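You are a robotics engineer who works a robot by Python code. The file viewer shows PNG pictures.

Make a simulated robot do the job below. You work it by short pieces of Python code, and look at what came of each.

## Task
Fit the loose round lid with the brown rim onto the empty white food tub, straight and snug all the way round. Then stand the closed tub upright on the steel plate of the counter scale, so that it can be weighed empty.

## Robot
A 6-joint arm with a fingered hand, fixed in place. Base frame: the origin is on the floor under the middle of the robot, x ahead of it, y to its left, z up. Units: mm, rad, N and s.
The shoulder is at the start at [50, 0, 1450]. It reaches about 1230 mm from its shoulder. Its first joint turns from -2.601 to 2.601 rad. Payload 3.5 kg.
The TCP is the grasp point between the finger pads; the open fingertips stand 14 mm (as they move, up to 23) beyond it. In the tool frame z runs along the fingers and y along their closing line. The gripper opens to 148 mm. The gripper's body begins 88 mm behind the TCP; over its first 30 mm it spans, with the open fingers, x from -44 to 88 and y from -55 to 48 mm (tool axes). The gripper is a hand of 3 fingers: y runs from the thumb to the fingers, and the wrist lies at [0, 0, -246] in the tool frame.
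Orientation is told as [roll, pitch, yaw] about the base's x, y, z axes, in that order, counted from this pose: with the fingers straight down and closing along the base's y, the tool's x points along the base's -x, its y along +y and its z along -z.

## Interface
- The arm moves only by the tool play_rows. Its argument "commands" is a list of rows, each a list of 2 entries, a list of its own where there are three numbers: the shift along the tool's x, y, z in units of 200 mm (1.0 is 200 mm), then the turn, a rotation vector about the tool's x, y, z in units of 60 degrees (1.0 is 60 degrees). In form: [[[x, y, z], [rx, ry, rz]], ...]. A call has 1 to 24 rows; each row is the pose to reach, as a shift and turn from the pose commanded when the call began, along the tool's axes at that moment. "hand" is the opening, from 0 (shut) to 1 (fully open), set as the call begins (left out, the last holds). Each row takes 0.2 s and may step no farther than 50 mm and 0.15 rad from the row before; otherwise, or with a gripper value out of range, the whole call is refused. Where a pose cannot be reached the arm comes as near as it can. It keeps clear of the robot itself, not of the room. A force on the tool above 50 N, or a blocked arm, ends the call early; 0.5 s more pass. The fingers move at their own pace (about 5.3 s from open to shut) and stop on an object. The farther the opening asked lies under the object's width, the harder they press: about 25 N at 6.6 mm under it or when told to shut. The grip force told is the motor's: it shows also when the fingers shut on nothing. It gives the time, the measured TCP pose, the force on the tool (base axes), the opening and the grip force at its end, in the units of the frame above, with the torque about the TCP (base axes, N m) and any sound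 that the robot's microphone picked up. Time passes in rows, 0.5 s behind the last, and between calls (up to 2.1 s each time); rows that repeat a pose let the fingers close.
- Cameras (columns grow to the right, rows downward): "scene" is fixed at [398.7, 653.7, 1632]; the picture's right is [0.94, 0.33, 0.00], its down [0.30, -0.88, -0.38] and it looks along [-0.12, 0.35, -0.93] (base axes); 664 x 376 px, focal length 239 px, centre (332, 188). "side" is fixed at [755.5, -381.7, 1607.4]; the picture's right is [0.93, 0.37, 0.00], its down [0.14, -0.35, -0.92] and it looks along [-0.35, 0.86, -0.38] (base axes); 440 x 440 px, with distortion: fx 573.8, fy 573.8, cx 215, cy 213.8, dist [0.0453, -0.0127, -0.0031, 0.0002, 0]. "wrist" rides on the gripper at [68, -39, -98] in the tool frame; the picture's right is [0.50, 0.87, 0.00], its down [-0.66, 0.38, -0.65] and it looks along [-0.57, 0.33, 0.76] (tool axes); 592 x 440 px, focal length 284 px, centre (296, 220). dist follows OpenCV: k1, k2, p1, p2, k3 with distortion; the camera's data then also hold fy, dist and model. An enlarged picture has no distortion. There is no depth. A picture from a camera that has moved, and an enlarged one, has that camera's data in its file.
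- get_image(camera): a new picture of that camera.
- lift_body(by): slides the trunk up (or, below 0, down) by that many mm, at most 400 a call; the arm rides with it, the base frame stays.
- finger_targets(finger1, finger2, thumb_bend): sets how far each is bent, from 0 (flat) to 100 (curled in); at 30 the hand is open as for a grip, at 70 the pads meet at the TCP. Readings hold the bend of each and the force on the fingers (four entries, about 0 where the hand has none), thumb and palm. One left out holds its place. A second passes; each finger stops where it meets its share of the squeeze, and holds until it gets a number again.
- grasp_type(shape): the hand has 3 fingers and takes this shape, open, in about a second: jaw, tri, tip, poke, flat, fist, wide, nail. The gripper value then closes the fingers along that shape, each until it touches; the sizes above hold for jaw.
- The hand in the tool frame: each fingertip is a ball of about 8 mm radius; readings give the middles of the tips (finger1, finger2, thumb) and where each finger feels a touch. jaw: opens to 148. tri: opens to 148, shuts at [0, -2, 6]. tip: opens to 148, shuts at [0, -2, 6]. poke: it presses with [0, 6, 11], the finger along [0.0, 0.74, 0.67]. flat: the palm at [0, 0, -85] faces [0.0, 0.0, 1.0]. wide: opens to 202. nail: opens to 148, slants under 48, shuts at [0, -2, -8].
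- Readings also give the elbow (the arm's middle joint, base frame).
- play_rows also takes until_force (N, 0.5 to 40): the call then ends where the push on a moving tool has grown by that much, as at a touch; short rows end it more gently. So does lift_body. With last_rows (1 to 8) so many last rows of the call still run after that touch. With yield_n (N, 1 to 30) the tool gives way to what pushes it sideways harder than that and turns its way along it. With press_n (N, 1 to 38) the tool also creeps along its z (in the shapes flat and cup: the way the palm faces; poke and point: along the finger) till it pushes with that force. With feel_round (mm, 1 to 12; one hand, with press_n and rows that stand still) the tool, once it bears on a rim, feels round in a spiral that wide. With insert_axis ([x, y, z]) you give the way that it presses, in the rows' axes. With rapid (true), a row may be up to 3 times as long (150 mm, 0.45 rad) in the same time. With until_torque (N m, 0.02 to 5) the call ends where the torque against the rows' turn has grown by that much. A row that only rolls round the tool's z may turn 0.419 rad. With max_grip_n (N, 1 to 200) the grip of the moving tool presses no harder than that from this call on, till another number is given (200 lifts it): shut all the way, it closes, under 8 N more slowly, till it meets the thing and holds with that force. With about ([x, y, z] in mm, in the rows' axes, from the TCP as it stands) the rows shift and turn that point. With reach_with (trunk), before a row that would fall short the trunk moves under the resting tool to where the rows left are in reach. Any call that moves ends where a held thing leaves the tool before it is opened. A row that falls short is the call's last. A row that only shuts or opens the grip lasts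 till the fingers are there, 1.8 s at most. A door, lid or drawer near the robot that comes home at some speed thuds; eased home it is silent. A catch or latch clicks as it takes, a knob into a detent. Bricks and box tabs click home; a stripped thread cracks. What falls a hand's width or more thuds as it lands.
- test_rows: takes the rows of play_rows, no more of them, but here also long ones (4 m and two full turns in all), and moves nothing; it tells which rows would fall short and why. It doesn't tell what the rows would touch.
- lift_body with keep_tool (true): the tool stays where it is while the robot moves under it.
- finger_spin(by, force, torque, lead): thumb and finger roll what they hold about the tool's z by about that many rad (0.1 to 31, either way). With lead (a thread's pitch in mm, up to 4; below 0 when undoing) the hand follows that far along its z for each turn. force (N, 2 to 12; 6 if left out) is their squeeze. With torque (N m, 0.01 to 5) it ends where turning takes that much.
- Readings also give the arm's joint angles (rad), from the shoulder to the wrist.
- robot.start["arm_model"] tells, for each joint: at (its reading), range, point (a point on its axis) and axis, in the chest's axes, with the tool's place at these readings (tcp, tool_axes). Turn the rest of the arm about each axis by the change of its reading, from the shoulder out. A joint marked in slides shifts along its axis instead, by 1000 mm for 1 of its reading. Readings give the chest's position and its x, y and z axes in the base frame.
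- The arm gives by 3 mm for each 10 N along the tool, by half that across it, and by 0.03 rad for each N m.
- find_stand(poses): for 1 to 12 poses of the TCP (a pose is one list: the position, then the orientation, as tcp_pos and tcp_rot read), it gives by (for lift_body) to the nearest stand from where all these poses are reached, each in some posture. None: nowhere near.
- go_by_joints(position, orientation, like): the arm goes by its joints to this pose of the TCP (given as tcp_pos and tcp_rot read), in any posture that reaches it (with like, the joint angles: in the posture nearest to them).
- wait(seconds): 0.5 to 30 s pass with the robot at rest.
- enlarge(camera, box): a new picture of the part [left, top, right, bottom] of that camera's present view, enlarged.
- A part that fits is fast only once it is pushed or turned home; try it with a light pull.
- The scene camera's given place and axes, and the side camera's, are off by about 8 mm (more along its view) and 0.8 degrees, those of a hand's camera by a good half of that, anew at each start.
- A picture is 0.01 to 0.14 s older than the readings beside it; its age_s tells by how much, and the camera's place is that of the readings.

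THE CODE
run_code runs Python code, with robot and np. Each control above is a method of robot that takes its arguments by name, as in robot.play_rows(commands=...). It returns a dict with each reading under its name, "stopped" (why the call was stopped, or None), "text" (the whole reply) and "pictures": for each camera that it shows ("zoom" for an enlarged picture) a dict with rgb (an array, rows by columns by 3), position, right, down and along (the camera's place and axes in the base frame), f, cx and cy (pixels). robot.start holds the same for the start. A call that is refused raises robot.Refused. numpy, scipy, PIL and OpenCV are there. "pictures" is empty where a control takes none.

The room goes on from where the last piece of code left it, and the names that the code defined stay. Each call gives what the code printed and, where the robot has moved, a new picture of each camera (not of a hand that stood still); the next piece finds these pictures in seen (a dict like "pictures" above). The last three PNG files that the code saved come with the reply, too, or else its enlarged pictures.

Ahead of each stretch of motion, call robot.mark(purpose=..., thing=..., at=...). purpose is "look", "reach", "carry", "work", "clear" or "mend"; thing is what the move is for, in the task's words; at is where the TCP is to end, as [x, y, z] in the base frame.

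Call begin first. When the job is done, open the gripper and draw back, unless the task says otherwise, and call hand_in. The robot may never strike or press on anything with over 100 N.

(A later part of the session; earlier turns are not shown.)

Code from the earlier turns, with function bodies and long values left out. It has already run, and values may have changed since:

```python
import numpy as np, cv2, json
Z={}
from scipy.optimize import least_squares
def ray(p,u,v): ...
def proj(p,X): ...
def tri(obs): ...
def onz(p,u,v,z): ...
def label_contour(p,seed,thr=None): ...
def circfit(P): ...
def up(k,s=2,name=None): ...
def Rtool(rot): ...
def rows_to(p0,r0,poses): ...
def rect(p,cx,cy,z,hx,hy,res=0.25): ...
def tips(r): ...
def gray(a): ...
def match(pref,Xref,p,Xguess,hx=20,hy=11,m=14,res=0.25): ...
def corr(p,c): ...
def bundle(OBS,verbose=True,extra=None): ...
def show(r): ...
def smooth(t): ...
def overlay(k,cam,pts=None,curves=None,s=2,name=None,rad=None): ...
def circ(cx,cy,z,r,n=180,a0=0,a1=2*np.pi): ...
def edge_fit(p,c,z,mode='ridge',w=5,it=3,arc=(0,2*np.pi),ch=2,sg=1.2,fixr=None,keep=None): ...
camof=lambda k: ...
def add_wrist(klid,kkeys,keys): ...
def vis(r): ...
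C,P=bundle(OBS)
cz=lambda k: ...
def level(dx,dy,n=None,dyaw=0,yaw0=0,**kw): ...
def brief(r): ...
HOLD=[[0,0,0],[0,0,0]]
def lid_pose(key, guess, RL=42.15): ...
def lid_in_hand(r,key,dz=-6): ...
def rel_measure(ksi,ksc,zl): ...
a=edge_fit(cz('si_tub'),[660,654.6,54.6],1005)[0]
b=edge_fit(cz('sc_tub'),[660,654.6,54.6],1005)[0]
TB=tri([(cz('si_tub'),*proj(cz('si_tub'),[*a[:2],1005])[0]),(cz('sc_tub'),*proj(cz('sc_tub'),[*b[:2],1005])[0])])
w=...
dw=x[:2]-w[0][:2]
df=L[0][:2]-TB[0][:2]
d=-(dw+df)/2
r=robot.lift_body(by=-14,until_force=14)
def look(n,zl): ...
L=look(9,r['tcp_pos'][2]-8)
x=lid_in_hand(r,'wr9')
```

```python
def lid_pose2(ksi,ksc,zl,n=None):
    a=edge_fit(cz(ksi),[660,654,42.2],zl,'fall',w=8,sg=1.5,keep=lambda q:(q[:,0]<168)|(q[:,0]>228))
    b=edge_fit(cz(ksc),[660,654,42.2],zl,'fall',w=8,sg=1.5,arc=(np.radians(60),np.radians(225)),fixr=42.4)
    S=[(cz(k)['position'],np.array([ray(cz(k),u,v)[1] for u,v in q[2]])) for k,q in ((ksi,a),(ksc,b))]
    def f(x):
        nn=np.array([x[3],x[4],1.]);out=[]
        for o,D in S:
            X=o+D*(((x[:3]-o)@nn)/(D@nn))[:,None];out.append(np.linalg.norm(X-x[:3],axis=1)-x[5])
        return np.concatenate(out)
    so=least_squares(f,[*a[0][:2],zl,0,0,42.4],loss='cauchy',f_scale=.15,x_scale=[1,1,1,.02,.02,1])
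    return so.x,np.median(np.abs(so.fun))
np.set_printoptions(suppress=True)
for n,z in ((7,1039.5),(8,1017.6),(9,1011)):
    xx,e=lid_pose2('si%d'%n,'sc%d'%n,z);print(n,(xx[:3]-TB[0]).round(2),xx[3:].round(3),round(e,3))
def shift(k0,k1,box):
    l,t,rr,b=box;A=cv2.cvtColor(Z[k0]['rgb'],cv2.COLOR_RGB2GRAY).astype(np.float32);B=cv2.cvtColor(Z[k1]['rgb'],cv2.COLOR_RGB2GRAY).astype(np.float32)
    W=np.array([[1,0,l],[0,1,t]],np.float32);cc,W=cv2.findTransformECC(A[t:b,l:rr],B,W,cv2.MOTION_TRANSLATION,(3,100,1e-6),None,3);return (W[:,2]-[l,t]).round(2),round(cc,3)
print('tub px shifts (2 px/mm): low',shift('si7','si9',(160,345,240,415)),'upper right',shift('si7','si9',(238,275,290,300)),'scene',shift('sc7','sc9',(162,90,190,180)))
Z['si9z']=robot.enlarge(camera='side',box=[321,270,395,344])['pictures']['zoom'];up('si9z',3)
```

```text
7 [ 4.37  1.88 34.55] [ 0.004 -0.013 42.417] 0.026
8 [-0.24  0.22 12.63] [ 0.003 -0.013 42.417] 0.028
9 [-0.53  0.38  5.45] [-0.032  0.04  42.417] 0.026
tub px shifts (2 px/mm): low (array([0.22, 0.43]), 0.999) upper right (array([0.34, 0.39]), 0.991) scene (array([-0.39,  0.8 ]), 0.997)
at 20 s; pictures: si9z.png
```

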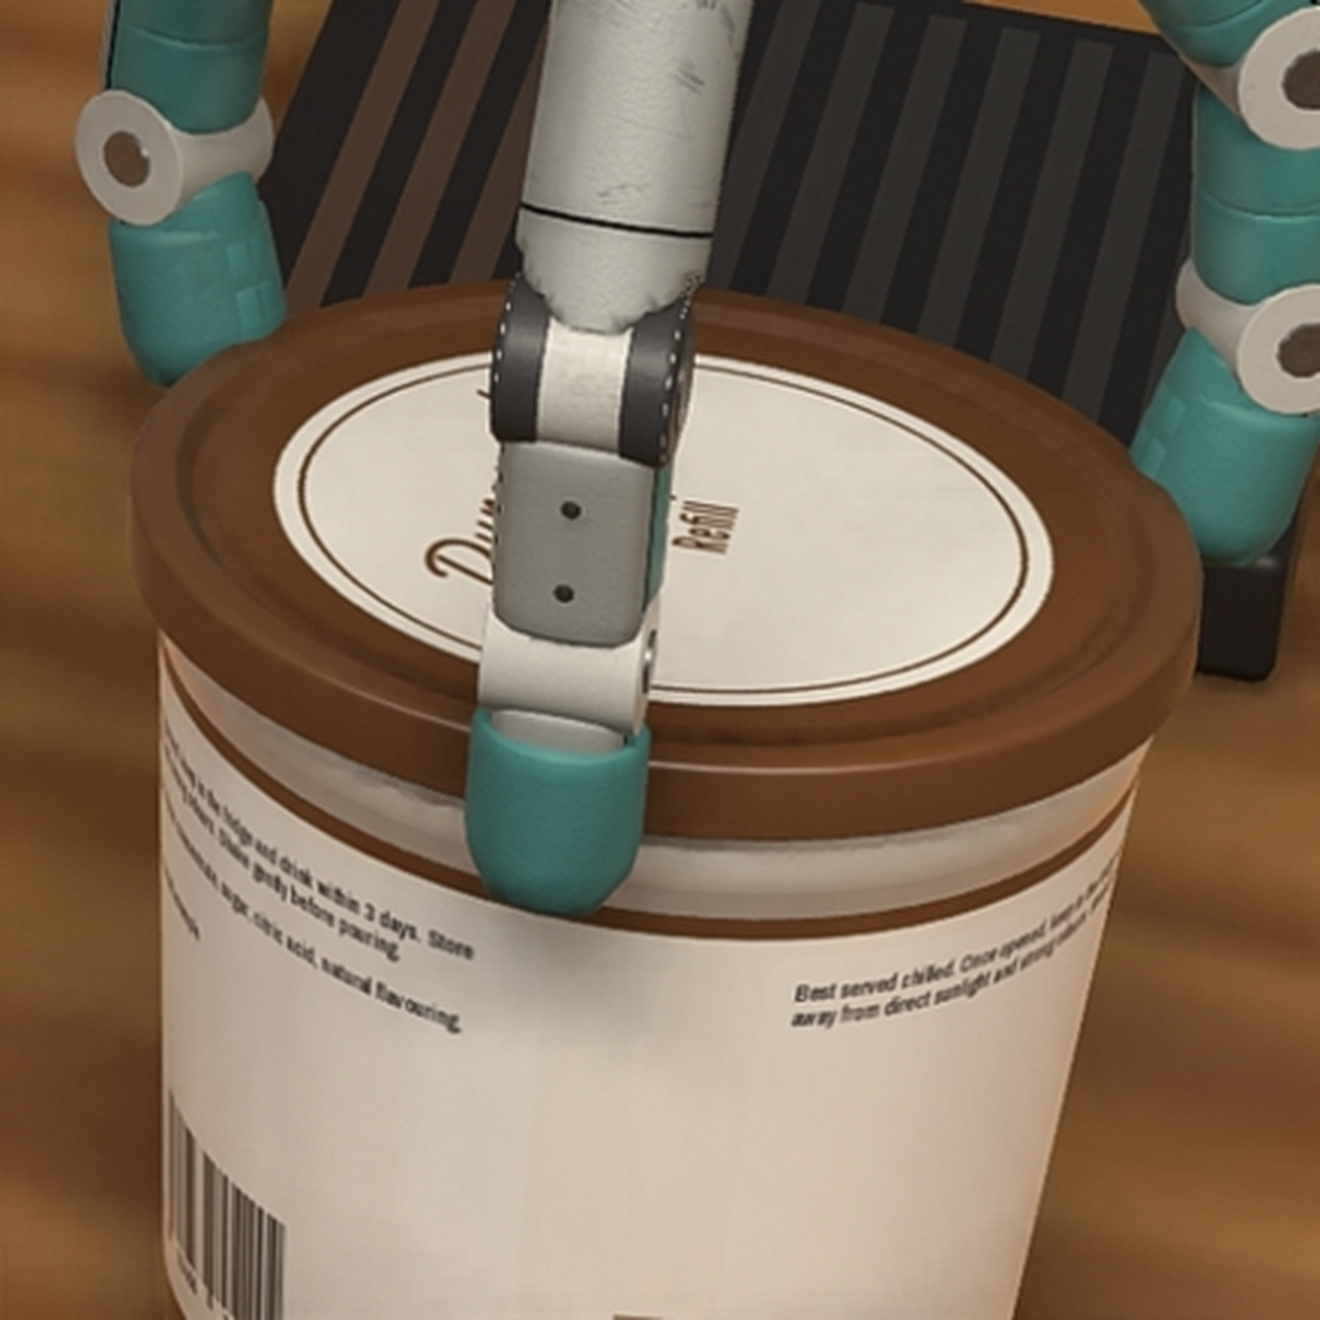

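```python
robot.mark(purpose='mend',thing='round lid onto the white food tub',at=[655.2,650.7,1019])
r=robot.lift_body(by=3.5);brief(r)
L=look(10,r['tcp_pos'][2]-7.5);xx,e=lid_pose2('si10','sc10',r['tcp_pos'][2]-7.5);print((xx[:3]-TB[0]).round(2),xx[3:].round(3))
off=xx[:2]-TB[0][:2]
d=np.array([0.7,-0.9])-off;print('shift',d)
if np.linalg.norm(d)<4:
    rows=rows_to([0,0,0],r['tcp_rot'],[([d[0],d[1],0],[0.001,0.0005,0])])
    r=robot.play_rows(commands=rows);brief(r)
    L=look(11,r['tcp_pos'][2]-7.5);xx,e=lid_pose2('si11','sc11',r['tcp_pos'][2]-7.5);print((xx[:3]-TB[0]).round(2),xx[3:].round(3))
    print('tub px shifts',shift('si7','si11',(160,345,240,415)),shift('si7','si11',(238,275,290,300)),shift('sc7','sc11',(162,90,190,180)))
```

```text
clock: 20.6 | tcp_pos: [654.1, 653.7, 1019.0] | tcp_rot: [-0.007, -0.009, 0.001] | wrist_force: [-0.8, -0.1, -0.3] | ft_torque: [-0.04, -0.01, 0.02] | gripper_width: 111.7 | grip_force: 13.8 | bend: [41.0, 40.0, 41.0] | finger forces: [11.4, 12.8, 0.0, 0.0, 10.1, 0.1] | fingertips: [[53.8, 28.6, 6.2], [-56.1, 30.0, 5.7], [0.1, -65.5, 6.6]] | touch: [[49.7, 26.0, 6.4], [-51.4, 27.4, 5.9], [-0.8, -61.2, 5.6]] | joint angles: [-0.826, 0.0, 0.213, 0.237, -0.01, -1.571, -0.745] | trunk travel left (down, up): [-780.0, 190.0]

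side [660.41 655.76  42.09] 0.451 scene [660.07 655.89  42.3 ] 0.09
lid (array([ 660.3,  655.9, 1011.3]), [0.1, 0.1]) [0.4 1.3 6.3]
[0.45 1.14 6.64] [-0.016  0.024 42.418]
shift [ 0.25336394 -2.03573282]
clock: 21.1 | tcp_pos: [655.0, 650.2, 1018.6] | tcp_rot: [-0.001, 0.003, 0.002] | wrist_force: [0.5, -0.2, -0.1] | ft_torque: [0.0, 0.02, 0.0] | gripper_width: 111.5 | grip_force: 14.1 | bend: [41.0, 40.0, 41.0] | finger forces: [11.6, 12.9, 0.0, 0.1, 10.3, 0.0] | fingertips: [[53.6, 27.4, 5.9], [-56.1, 30.0, 5.7], [0.1, -65.5, 6.6]] | touch: [[50.1, 25.7, 5.9], [-51.0, 27.0, 6.3], [-0.2, -60.6, 5.8]] | joint angles: [-0.82, 0.0, 0.213, 0.237, 0.002, -1.574, -0.75] | trunk travel left (down, up): [-780.0, 190.0]

side [660.65 653.87  42.11] 0.336 scene [660.74 653.12  42.3 ] 0.051
lid (array([ 660.7,  653.1, 1011.5]), [0.1, 0.1]) [ 0.8 -1.5  6.5]
[ 0.84 -1.62  6.67] [-0.005  0.017 42.419]
tub px shifts (array([1.36, 2.31]), 0.999) (array([1.47, 2.15]), 0.994) (array([0.55, 3.76]), 0.996)
at 21 s; pictures: scene, wrist, side, sc10.png, si11.png, sc11.png
```

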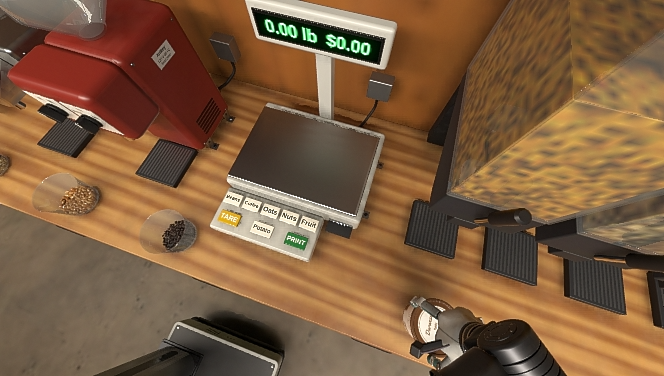

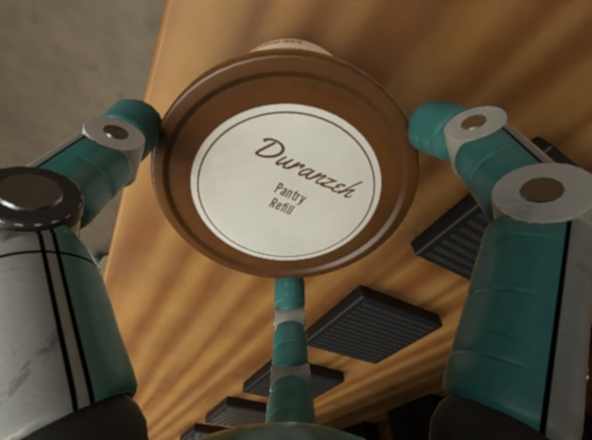

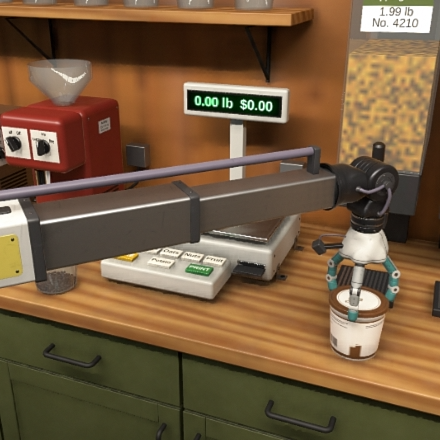

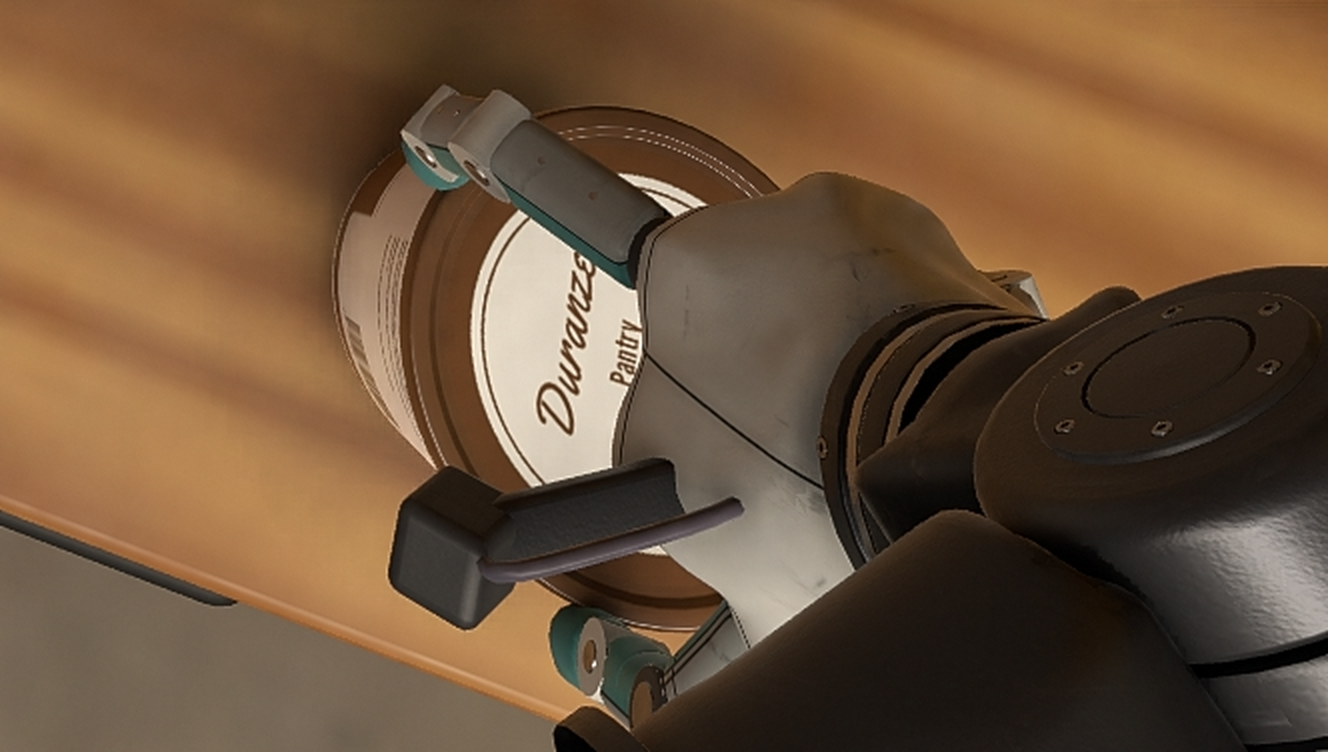

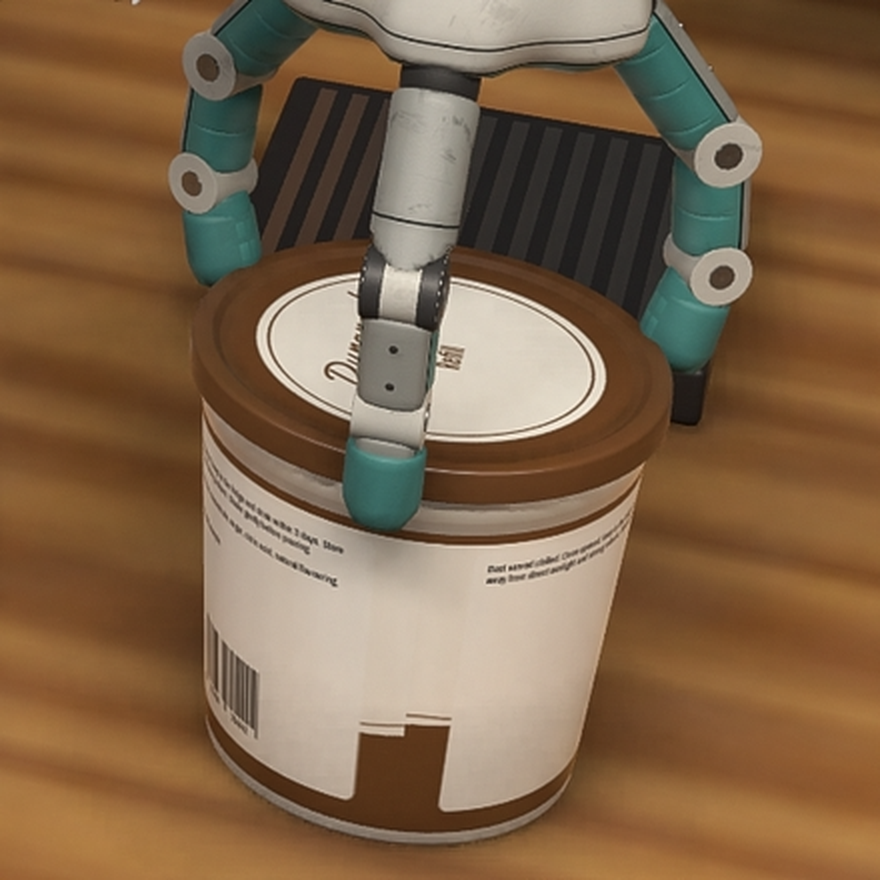

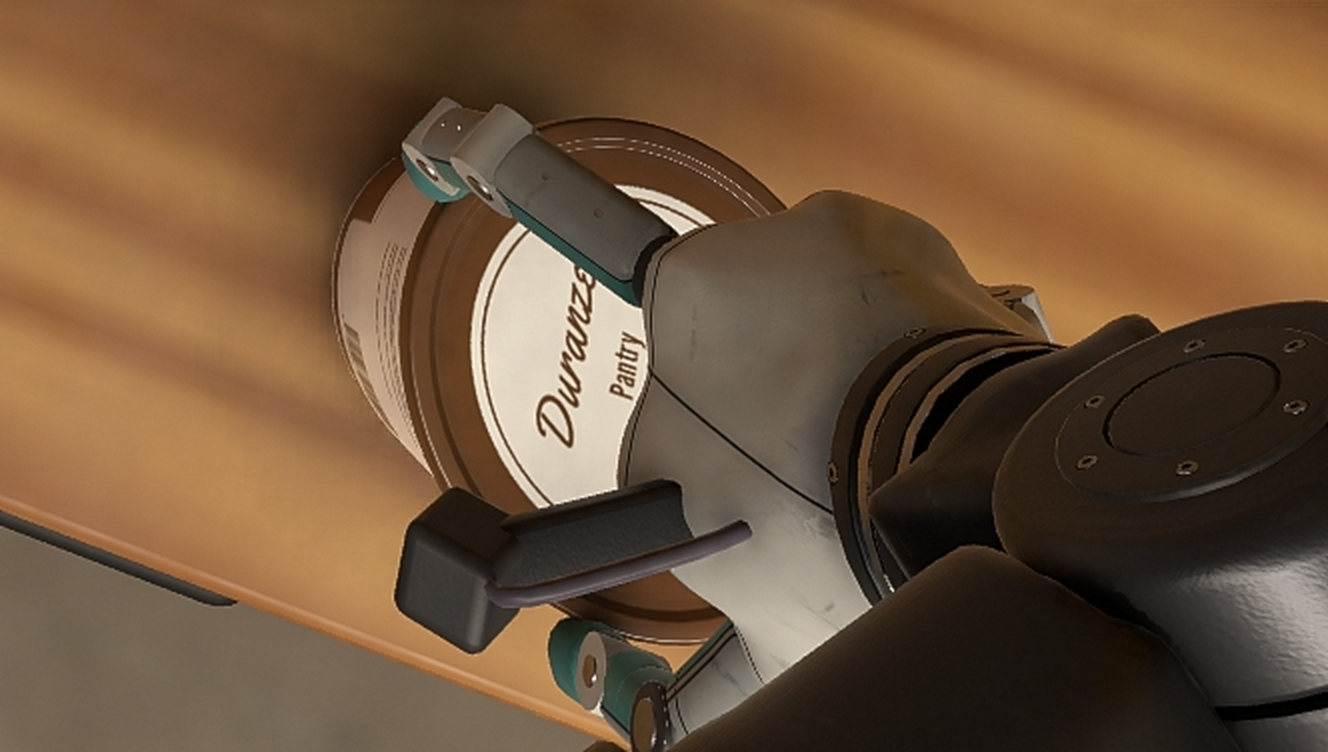

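```python
robot.mark(purpose='work',thing='round lid onto the white food tub',at=[655,650.3,1014])
r=robot.play_rows(commands=[HOLD],hand=0.68,max_grip_n=24);brief(r)
r=robot.lift_body(by=-14,until_force=20);brief(r)
L=look(12,r['tcp_pos'][2]-7.5);xx,e=lid_pose2('si12','sc12',r['tcp_pos'][2]-7.5);print((xx[:3]-TB[0]).round(2),xx[3:].round(3))
print('tub px shifts',shift('si7','si12',(160,345,240,415)),shift('si7','si12',(238,275,290,300)),shift('sc7','sc12',(162,90,190,180)))
```

```text
clock: 21.6 | tcp_pos: [655.0, 650.3, 1018.6] | tcp_rot: [-0.001, 0.003, 0.002] | wrist_force: [-0.9, -0.2, -0.5] | mean force: [-0.48, -0.05, -0.07] | ft_torque: [0.02, -0.03, 0.02] | gripper_width: 110.8 | grip_force: 24.2 | bend: [42.0, 40.0, 41.0] | finger forces: [19.5, 21.5, 0.0, 0.0, 19.7, 0.0] | fingertips: [[53.6, 27.4, 5.9], [-56.1, 30.0, 5.7], [0.1, -64.9, 6.9]] | touch: [[49.2, 26.2, 5.6], [-51.3, 27.1, 5.7], [-0.5, -61.2, 5.4]] | joint angles: [-0.82, 0.0, 0.213, 0.237, 0.002, -1.574, -0.75] | trunk travel left (down, up): [-780.0, 190.0]

clock: 23.0 | tcp_pos: [655.6, 650.3, 1011.6] | tcp_rot: [0.005, -0.001, 0.001] | wrist_force: [0.7, -0.8, 8.7] | ft_torque: [0.03, -0.01, 0.0] | gripper_width: 108.3 | grip_force: 24.3 | bend: [42.0, 40.0, 41.0] | finger forces: [22.4, 21.5, 0.0, 0.0, 20.3, 0.1] | fingertips: [[53.1, 28.8, 6.0], [-56.1, 30.0, 5.7], [0.1, -64.9, 6.9]] | touch: [[49.0, 25.8, 6.1], [-51.9, 27.0, 5.5], [-0.7, -61.5, 3.5]] | joint angles: [-0.82, 0.0, 0.211, 0.237, 0.002, -1.569, -0.75] | trunk travel left (down, up): [-772.0, 198.0] | heard: snap | stopped: the force on the tool changed by as much as was asked; the commanded pose is now the measured one

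side [660.63 658.19  42.7 ] 0.072 scene [661.98 653.32  42.3 ] 0.092
lid (array([ 661. ,  653.4, 1006.8]), [0.1, 0.1]) [ 1.1 -1.2  1.8]
[ 1.24 -1.48  2.04] [-0.002 -0.003 42.425]
tub px shifts (array([2.31, 2.54]), 0.999) (array([2.62, 2.25]), 0.992) (array([1.29, 4.16]), 0.995)
at 23 s; pictures: scene, wrist, side, si12.png, sc12.png
```

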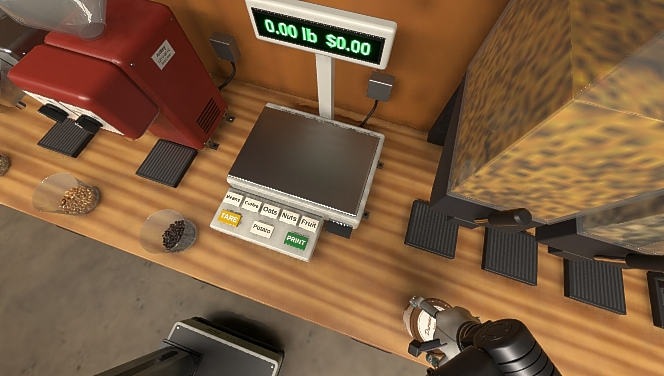

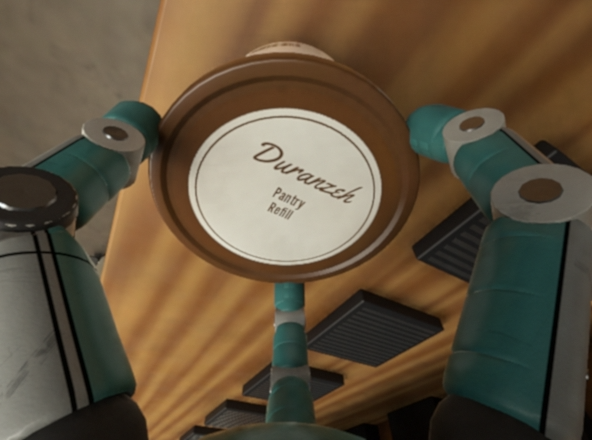

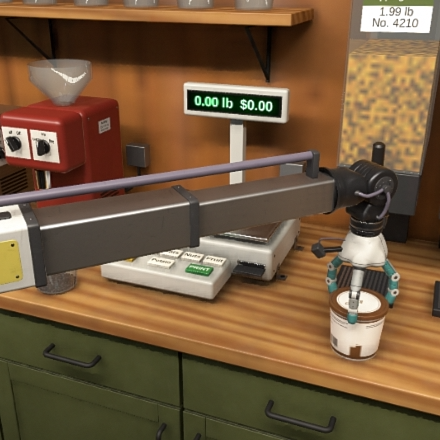

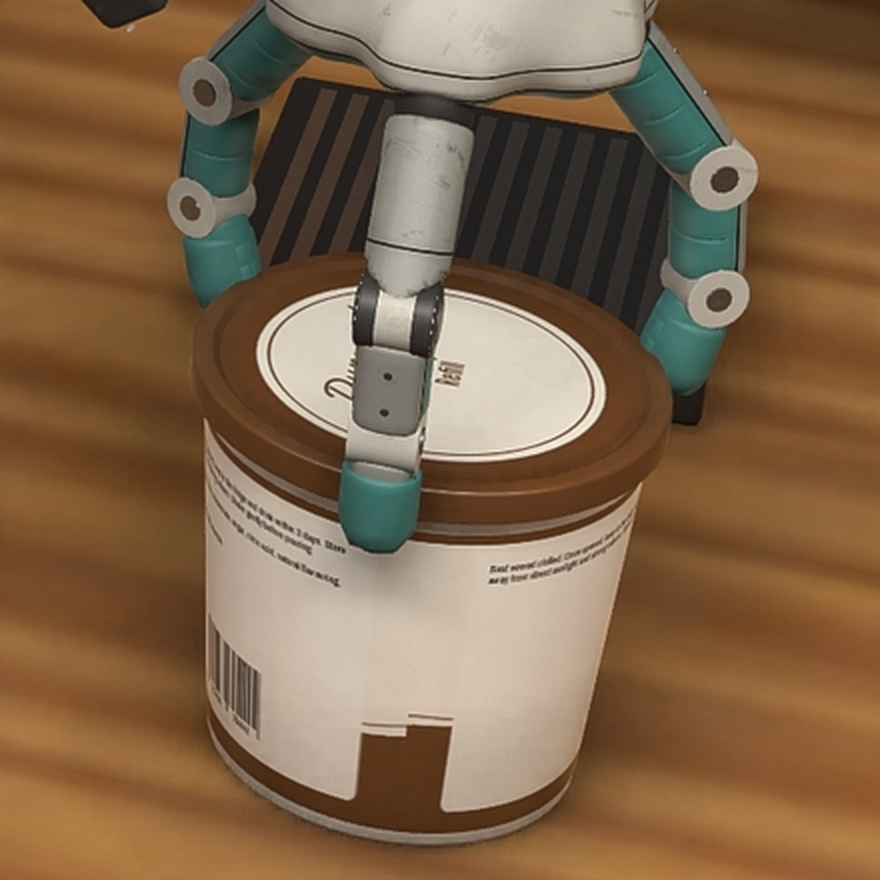

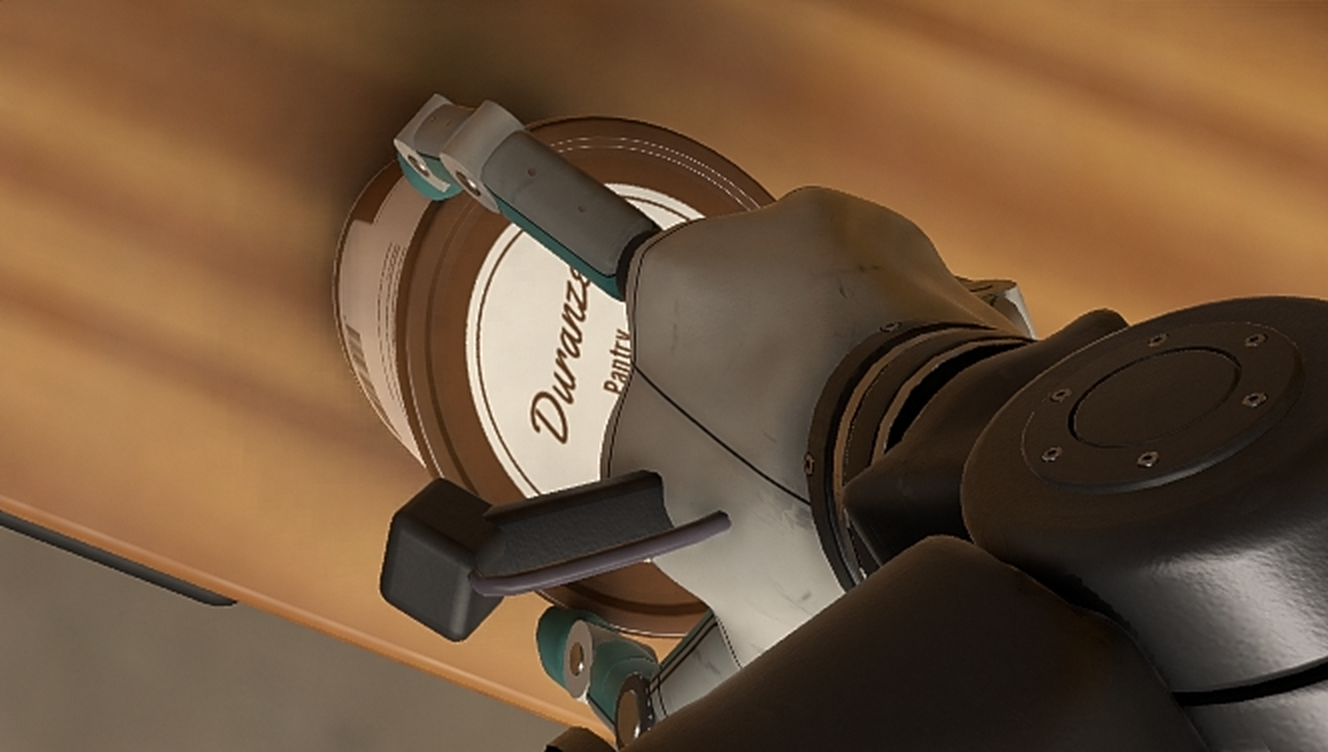

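```python
robot.mark(purpose='work',thing='round lid on the white food tub (light pull)',at=[655,650.3,1022])
r=robot.lift_body(by=12);brief(r)
L=look(13,r['tcp_pos'][2]-6);xx,e=lid_pose2('si13','sc13',r['tcp_pos'][2]-6);print((xx[:3]-TB[0]).round(2),xx[3:].round(3))
def tshift(k0,k1,box):
    l,t,rr,b=box;A=cv2.cvtColor(Z[k0]['rgb'],cv2.COLOR_RGB2GRAY).astype(np.float32);B=cv2.cvtColor(Z[k1]['rgb'],cv2.COLOR_RGB2GRAY).astype(np.float32)
    lo=cv2.minMaxLoc(cv2.matchTemplate(B,A[t:b,l:rr],cv2.TM_CCOEFF_NORMED))[3]
    W=np.array([[1,0,lo[0]],[0,1,lo[1]]],np.float32);cc,W=cv2.findTransformECC(A[t:b,l:rr],B,W,cv2.MOTION_TRANSLATION,(3,100,1e-6),None,3);return (W[:,2]-[l,t]).round(2),round(cc,3)
print('tub',tshift('si12','si13',(165,345,235,405)),tshift('si12','si13',(240,275,290,300)),'lid',tshift('si12','si13',(235,150,310,240)))
Z['si_top']=robot.enlarge(camera='side',box=[150,0,440,290])['pictures']['zoom'];up('si_top')
Z['sc_top']=robot.enlarge(camera='scene',box=[200,0,600,240])['pictures']['zoom'];up('sc_top');up('si13')
```

```text
clock: 23.9 | tcp_pos: [655.8, 651.4, 1023.0] | tcp_rot: [0.005, -0.001, 0.001] | wrist_force: [0.4, 1.0, -0.7] | ft_torque: [0.02, 0.01, 0.01] | gripper_width: 108.5 | grip_force: 23.7 | bend: [42.0, 40.0, 42.0] | finger forces: [22.5, 21.6, 0.0, 0.1, 19.6, 0.0] | fingertips: [[53.1, 28.8, 6.0], [-56.1, 30.0, 5.7], [0.1, -64.9, 6.9]] | touch: [[48.8, 25.4, 5.8], [-52.1, 26.6, 6.3], [-0.6, -61.2, 4.7]] | joint angles: [-0.82, 0.0, 0.213, 0.237, 0.003, -1.567, -0.752] | trunk travel left (down, up): [-784.0, 186.0]

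side [662.04 654.78  42.49] 0.117 scene [661.95 654.36  42.3 ] 0.048
lid (array([ 662. ,  654.4, 1017.2]), [0.1, 0.1]) [ 2.1 -0.2 12.2]
[ 2.17 -0.36 12.29] [-0.004 -0.002 42.435]
tub (array([  4.87, -18.12]), 0.998) (array([  4.96, -18.98]), 0.997) lid (array([  4.28, -18.71]), 0.996)
at 24 s; pictures: scene, wrist, side, si_top.png, sc_top.png, si13.png
```

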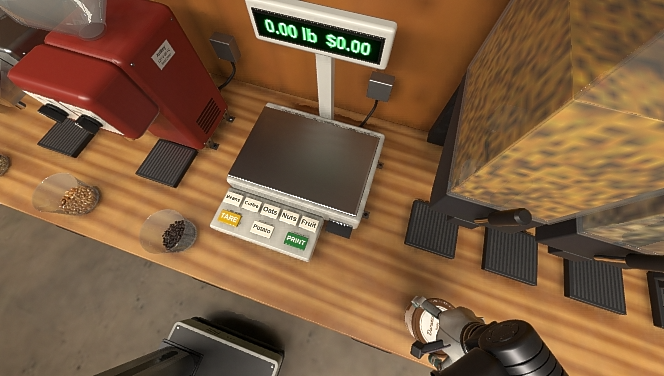

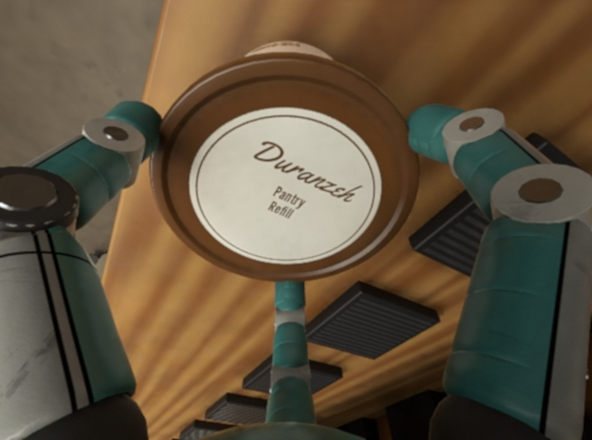

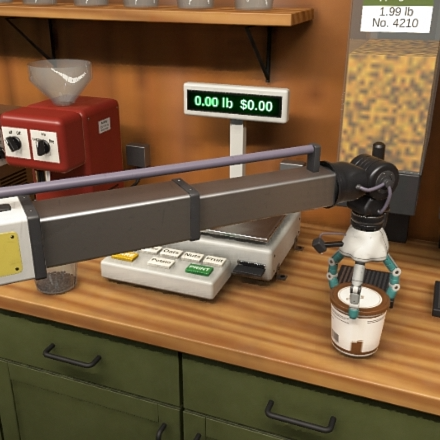

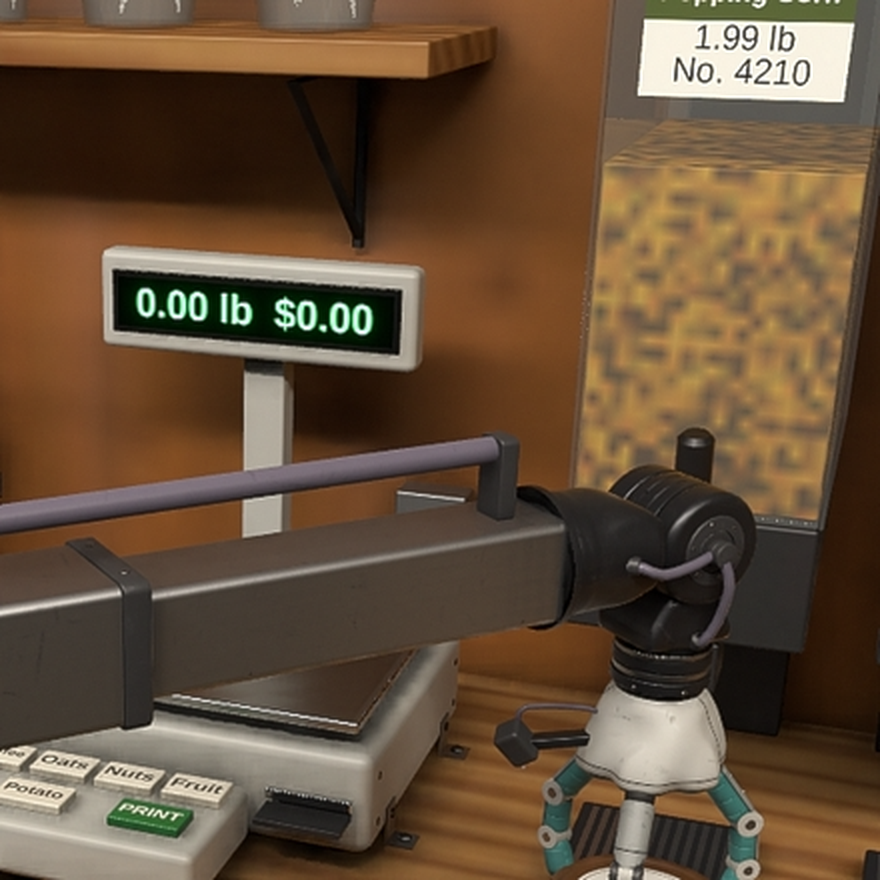

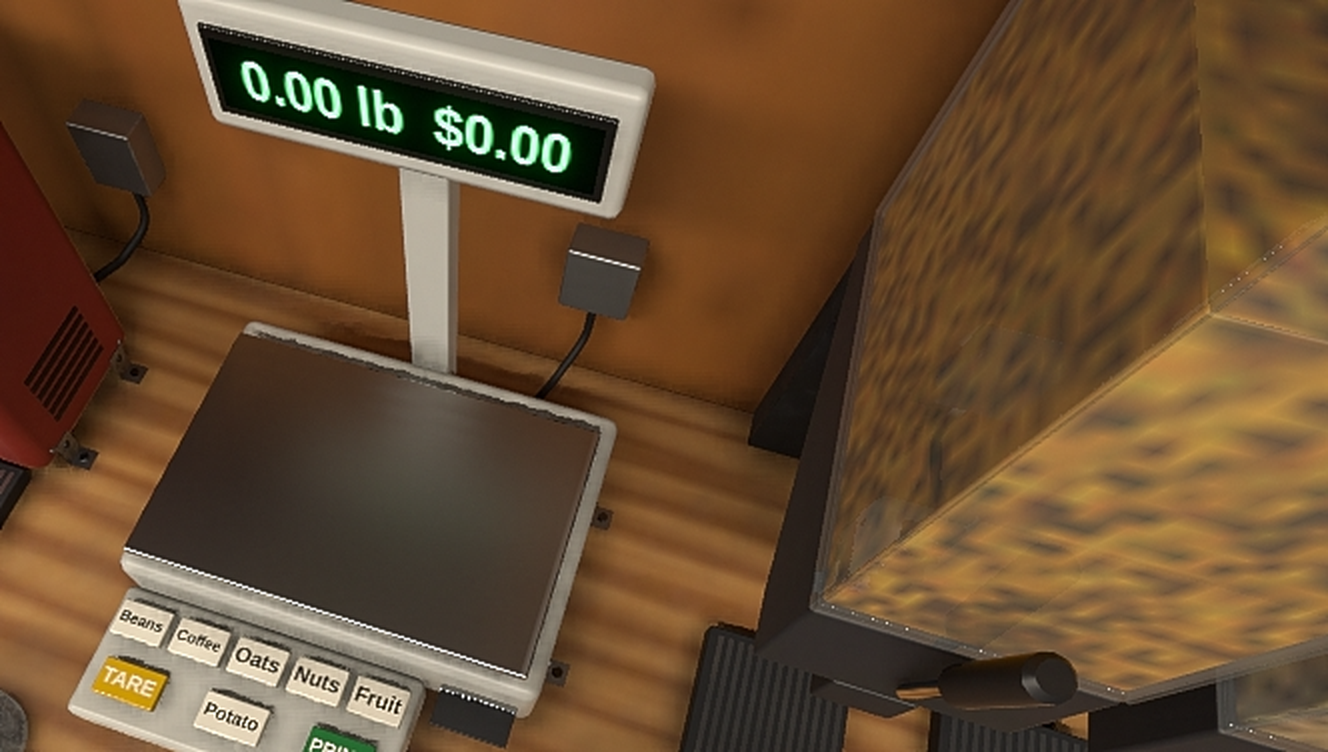

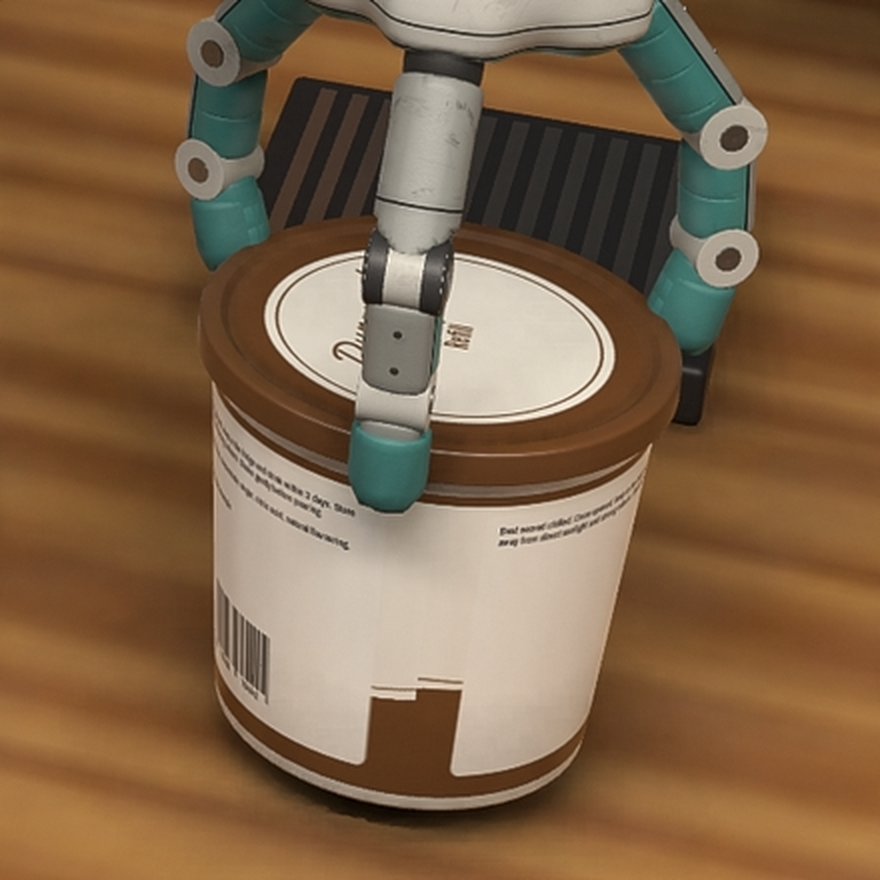

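```python
a,b=cz('sc_top'),cz('si_top')
print('display TR',tri([(a,617/2,120/2),(b,402/2,290/2)]),'BL',tri([(a,223/2,109/2),(b,114/2,331/2)]))
print('disp top-left',tri([(a,1210/2,314/2),(b,604/2,167/2)]),'handle',tri([(a,1055/2,680/2),(b,695/2,433/2)]))
wy=onz(a,700/2,400/2,898);print('wall',wy)
def ony(p,u,v,y):
    o,d=ray(p,u,v);return o+d*(y-o[1])/d[1]
sb=ony(b,495/2,57/2,wy[1]);print('shelf back bottom',sb,'front',onz(b,428/2,78/2,sb[2]))
print('plate',np.mean([P[n] for n in P if n.startswith('plate')],0))
print(robot.test_rows(commands=rows_to([0,0,0],r['tcp_rot'],[([226-655.8,945-651.4,0],[0.003,-0.001,0.001])]))['text'])
```

```text
display TR (array([ 362.5, 1098.1, 1312.3]), [0.4, 0.4]) BL (array([  88.1, 1096.3, 1254.3]), [1.1, 1.1])
disp top-left (array([ 562.6,  878.5, 1452.4]), [1.2, 1.2]) handle (array([ 646.5,  840.1, 1281.7]), [0.1, 0.1])
wall [ 513.00610278 1255.60001554  898.        ]
shelf back bottom [ 395.60280178 1255.60001554 1495.13755046] front [ 399.88534682 1009.16217249 1495.13755046]
plate [ 227.25497987  960.98057348 1019.33696827]
every row is in reach
fingertips at the last pose, as now bent (base frame): [[173.0, 973.0, 1018.0], [282.0, 975.0, 1018.0], [226.0, 880.0, 1017.0]]
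at 24 s; pictures: scene, wrist, side
```

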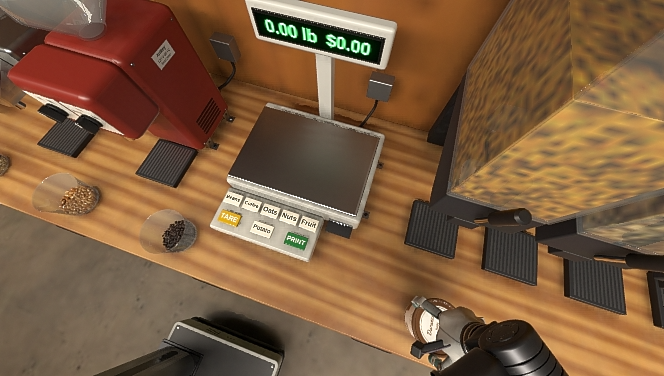

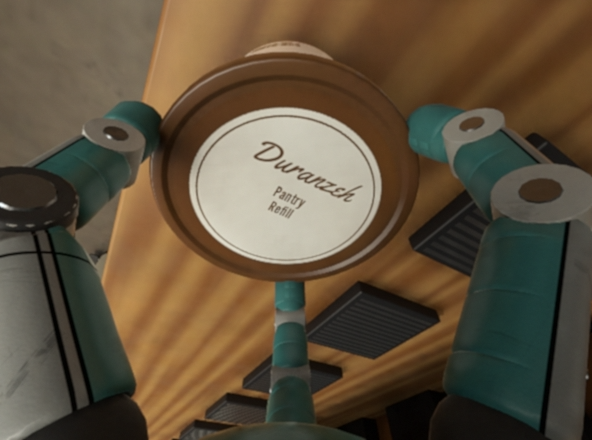

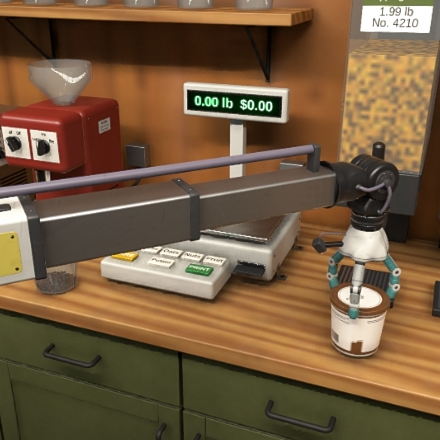

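```python
robot.mark(purpose='carry',thing='closed white food tub to the steel plate of the scale',at=[226,950,1136])
r=robot.lift_body(by=137);brief(r)
assert min(np.array(r['finger forces'])[[0,1,4]])>8 and 'heard' not in r['text']
r=level(226-655.7,950-651.2,n=20,yaw0=0.001) if False else None
n=20;dx,dy=226-655.7,950-651.2
rot0=[0.004,-0.001,0.001]
poses=[([dx*smooth(i/n),dy*smooth(i/n),0],rot0) for i in range(1,n+1)]
best=None
for cand in ([0.005,-0.001,0.001],[0.004,-0.001,0.001],[0.003,0,0.001],[0.002,0,0.001]):
    rows=rows_to([0,0,0],cand,[(p,cand) for p,_ in poses]);t=robot.test_rows(commands=rows)['text'].split('\n')[0];print(cand,t[:200])
    if t.startswith('every') and best is None: best=rows;break
r=robot.play_rows(commands=best);brief(r)
Z['si14']=robot.enlarge(camera='side',box=[140,100,290,250])['pictures']['zoom'];up('si14')
```

```text
clock: 25.7 | tcp_pos: [656.2, 652.0, 1159.9] | tcp_rot: [0.005, -0.001, 0.001] | wrist_force: [0.7, -0.2, -0.7] | ft_torque: [-0.02, -0.03, -0.03] | gripper_width: 109.1 | grip_force: 24.0 | bend: [42.0, 40.0, 42.0] | finger forces: [21.0, 21.6, 0.1, 0.1, 19.2, 0.0] | fingertips: [[52.8, 29.5, 5.8], [-56.1, 30.0, 5.7], [0.1, -64.9, 6.9]] | touch: [[48.6, 26.3, 5.9], [-52.1, 26.9, 6.2], [-0.8, -61.3, 4.7]] | joint angles: [-0.82, 0.0, 0.213, 0.237, 0.003, -1.567, -0.752] | trunk travel left (down, up): [-921.0, 49.0]

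[0.005, -0.001, 0.001] every row is in reach
clock: 30.2 | tcp_pos: [226.8, 950.2, 1160.2] | tcp_rot: [0.005, -0.001, 0.001] | wrist_force: [0.2, 0.6, -1.0] | ft_torque: [-0.03, 0.0, 0.0] | gripper_width: 109.0 | grip_force: 24.0 | bend: [42.0, 40.0, 42.0] | finger forces: [20.5, 21.7, 0.0, 0.0, 19.2, 0.0] | fingertips: [[52.8, 29.5, 5.8], [-56.1, 30.0, 5.7], [0.1, -64.9, 6.9]] | touch: [[48.0, 26.6, 5.7], [-52.4, 26.8, 6.0], [-1.2, -61.4, 4.9]] | joint angles: [-1.388, 0.0, 0.251, 0.274, 0.0, -1.567, -0.185] | trunk travel left (down, up): [-921.0, 49.0]
at 30 s; pictures: scene, wrist, side, si14.png
```

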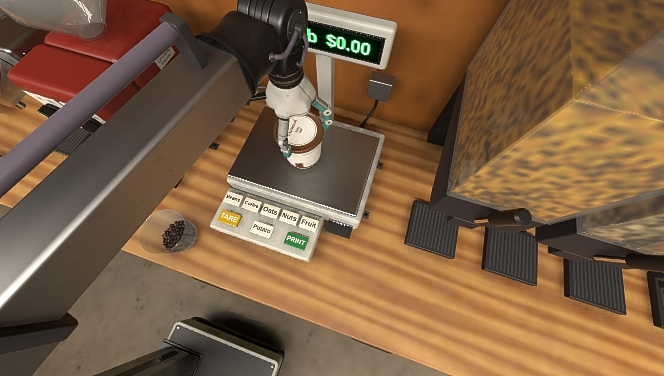

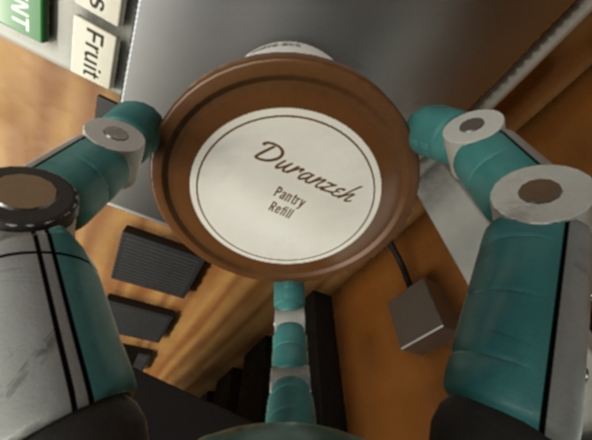

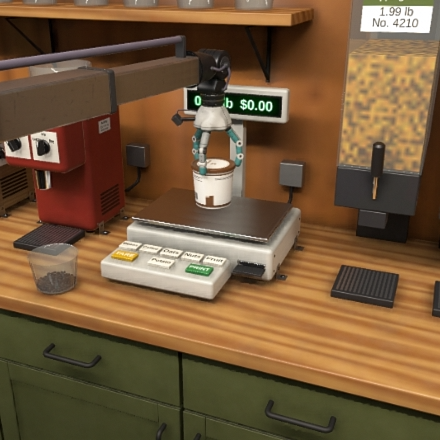

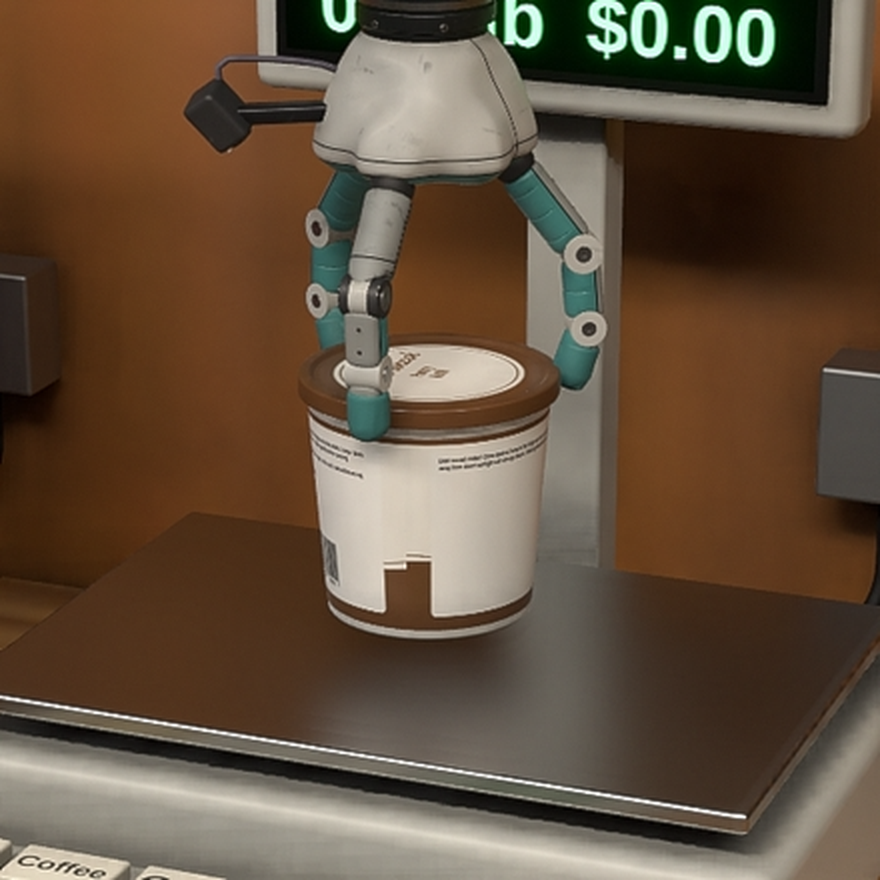

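```python
robot.mark(purpose='carry',thing='closed white food tub to the steel plate of the scale',at=[226.5,950,1136])
r=robot.lift_body(by=-33,until_force=2);brief(r)
Z['si15']=robot.enlarge(camera='side',box=[140,85,300,245])['pictures']['zoom'];up('si15')
```

```text
clock: 32.4 | tcp_pos: [226.8, 949.7, 1137.5] | tcp_rot: [0.007, -0.001, 0.001] | wrist_force: [-0.7, -0.4, -0.5] | ft_torque: [-0.06, 0.0, -0.01] | gripper_width: 109.0 | grip_force: 24.4 | bend: [42.0, 40.0, 42.0] | finger forces: [21.0, 21.9, 0.0, 0.1, 19.4, 0.0] | fingertips: [[52.8, 29.5, 5.8], [-56.1, 30.0, 5.7], [0.1, -64.9, 6.9]] | touch: [[49.1, 26.0, 6.0], [-51.6, 26.6, 5.7], [-0.9, -61.3, 5.5]] | joint angles: [-1.388, 0.0, 0.251, 0.272, 0.002, -1.566, -0.185] | trunk travel left (down, up): [-898.0, 72.0] | stopped: the force on the tool changed by as much as was asked; the commanded pose is now the measured one
at 32 s; pictures: scene, wrist, side, si15.png
```

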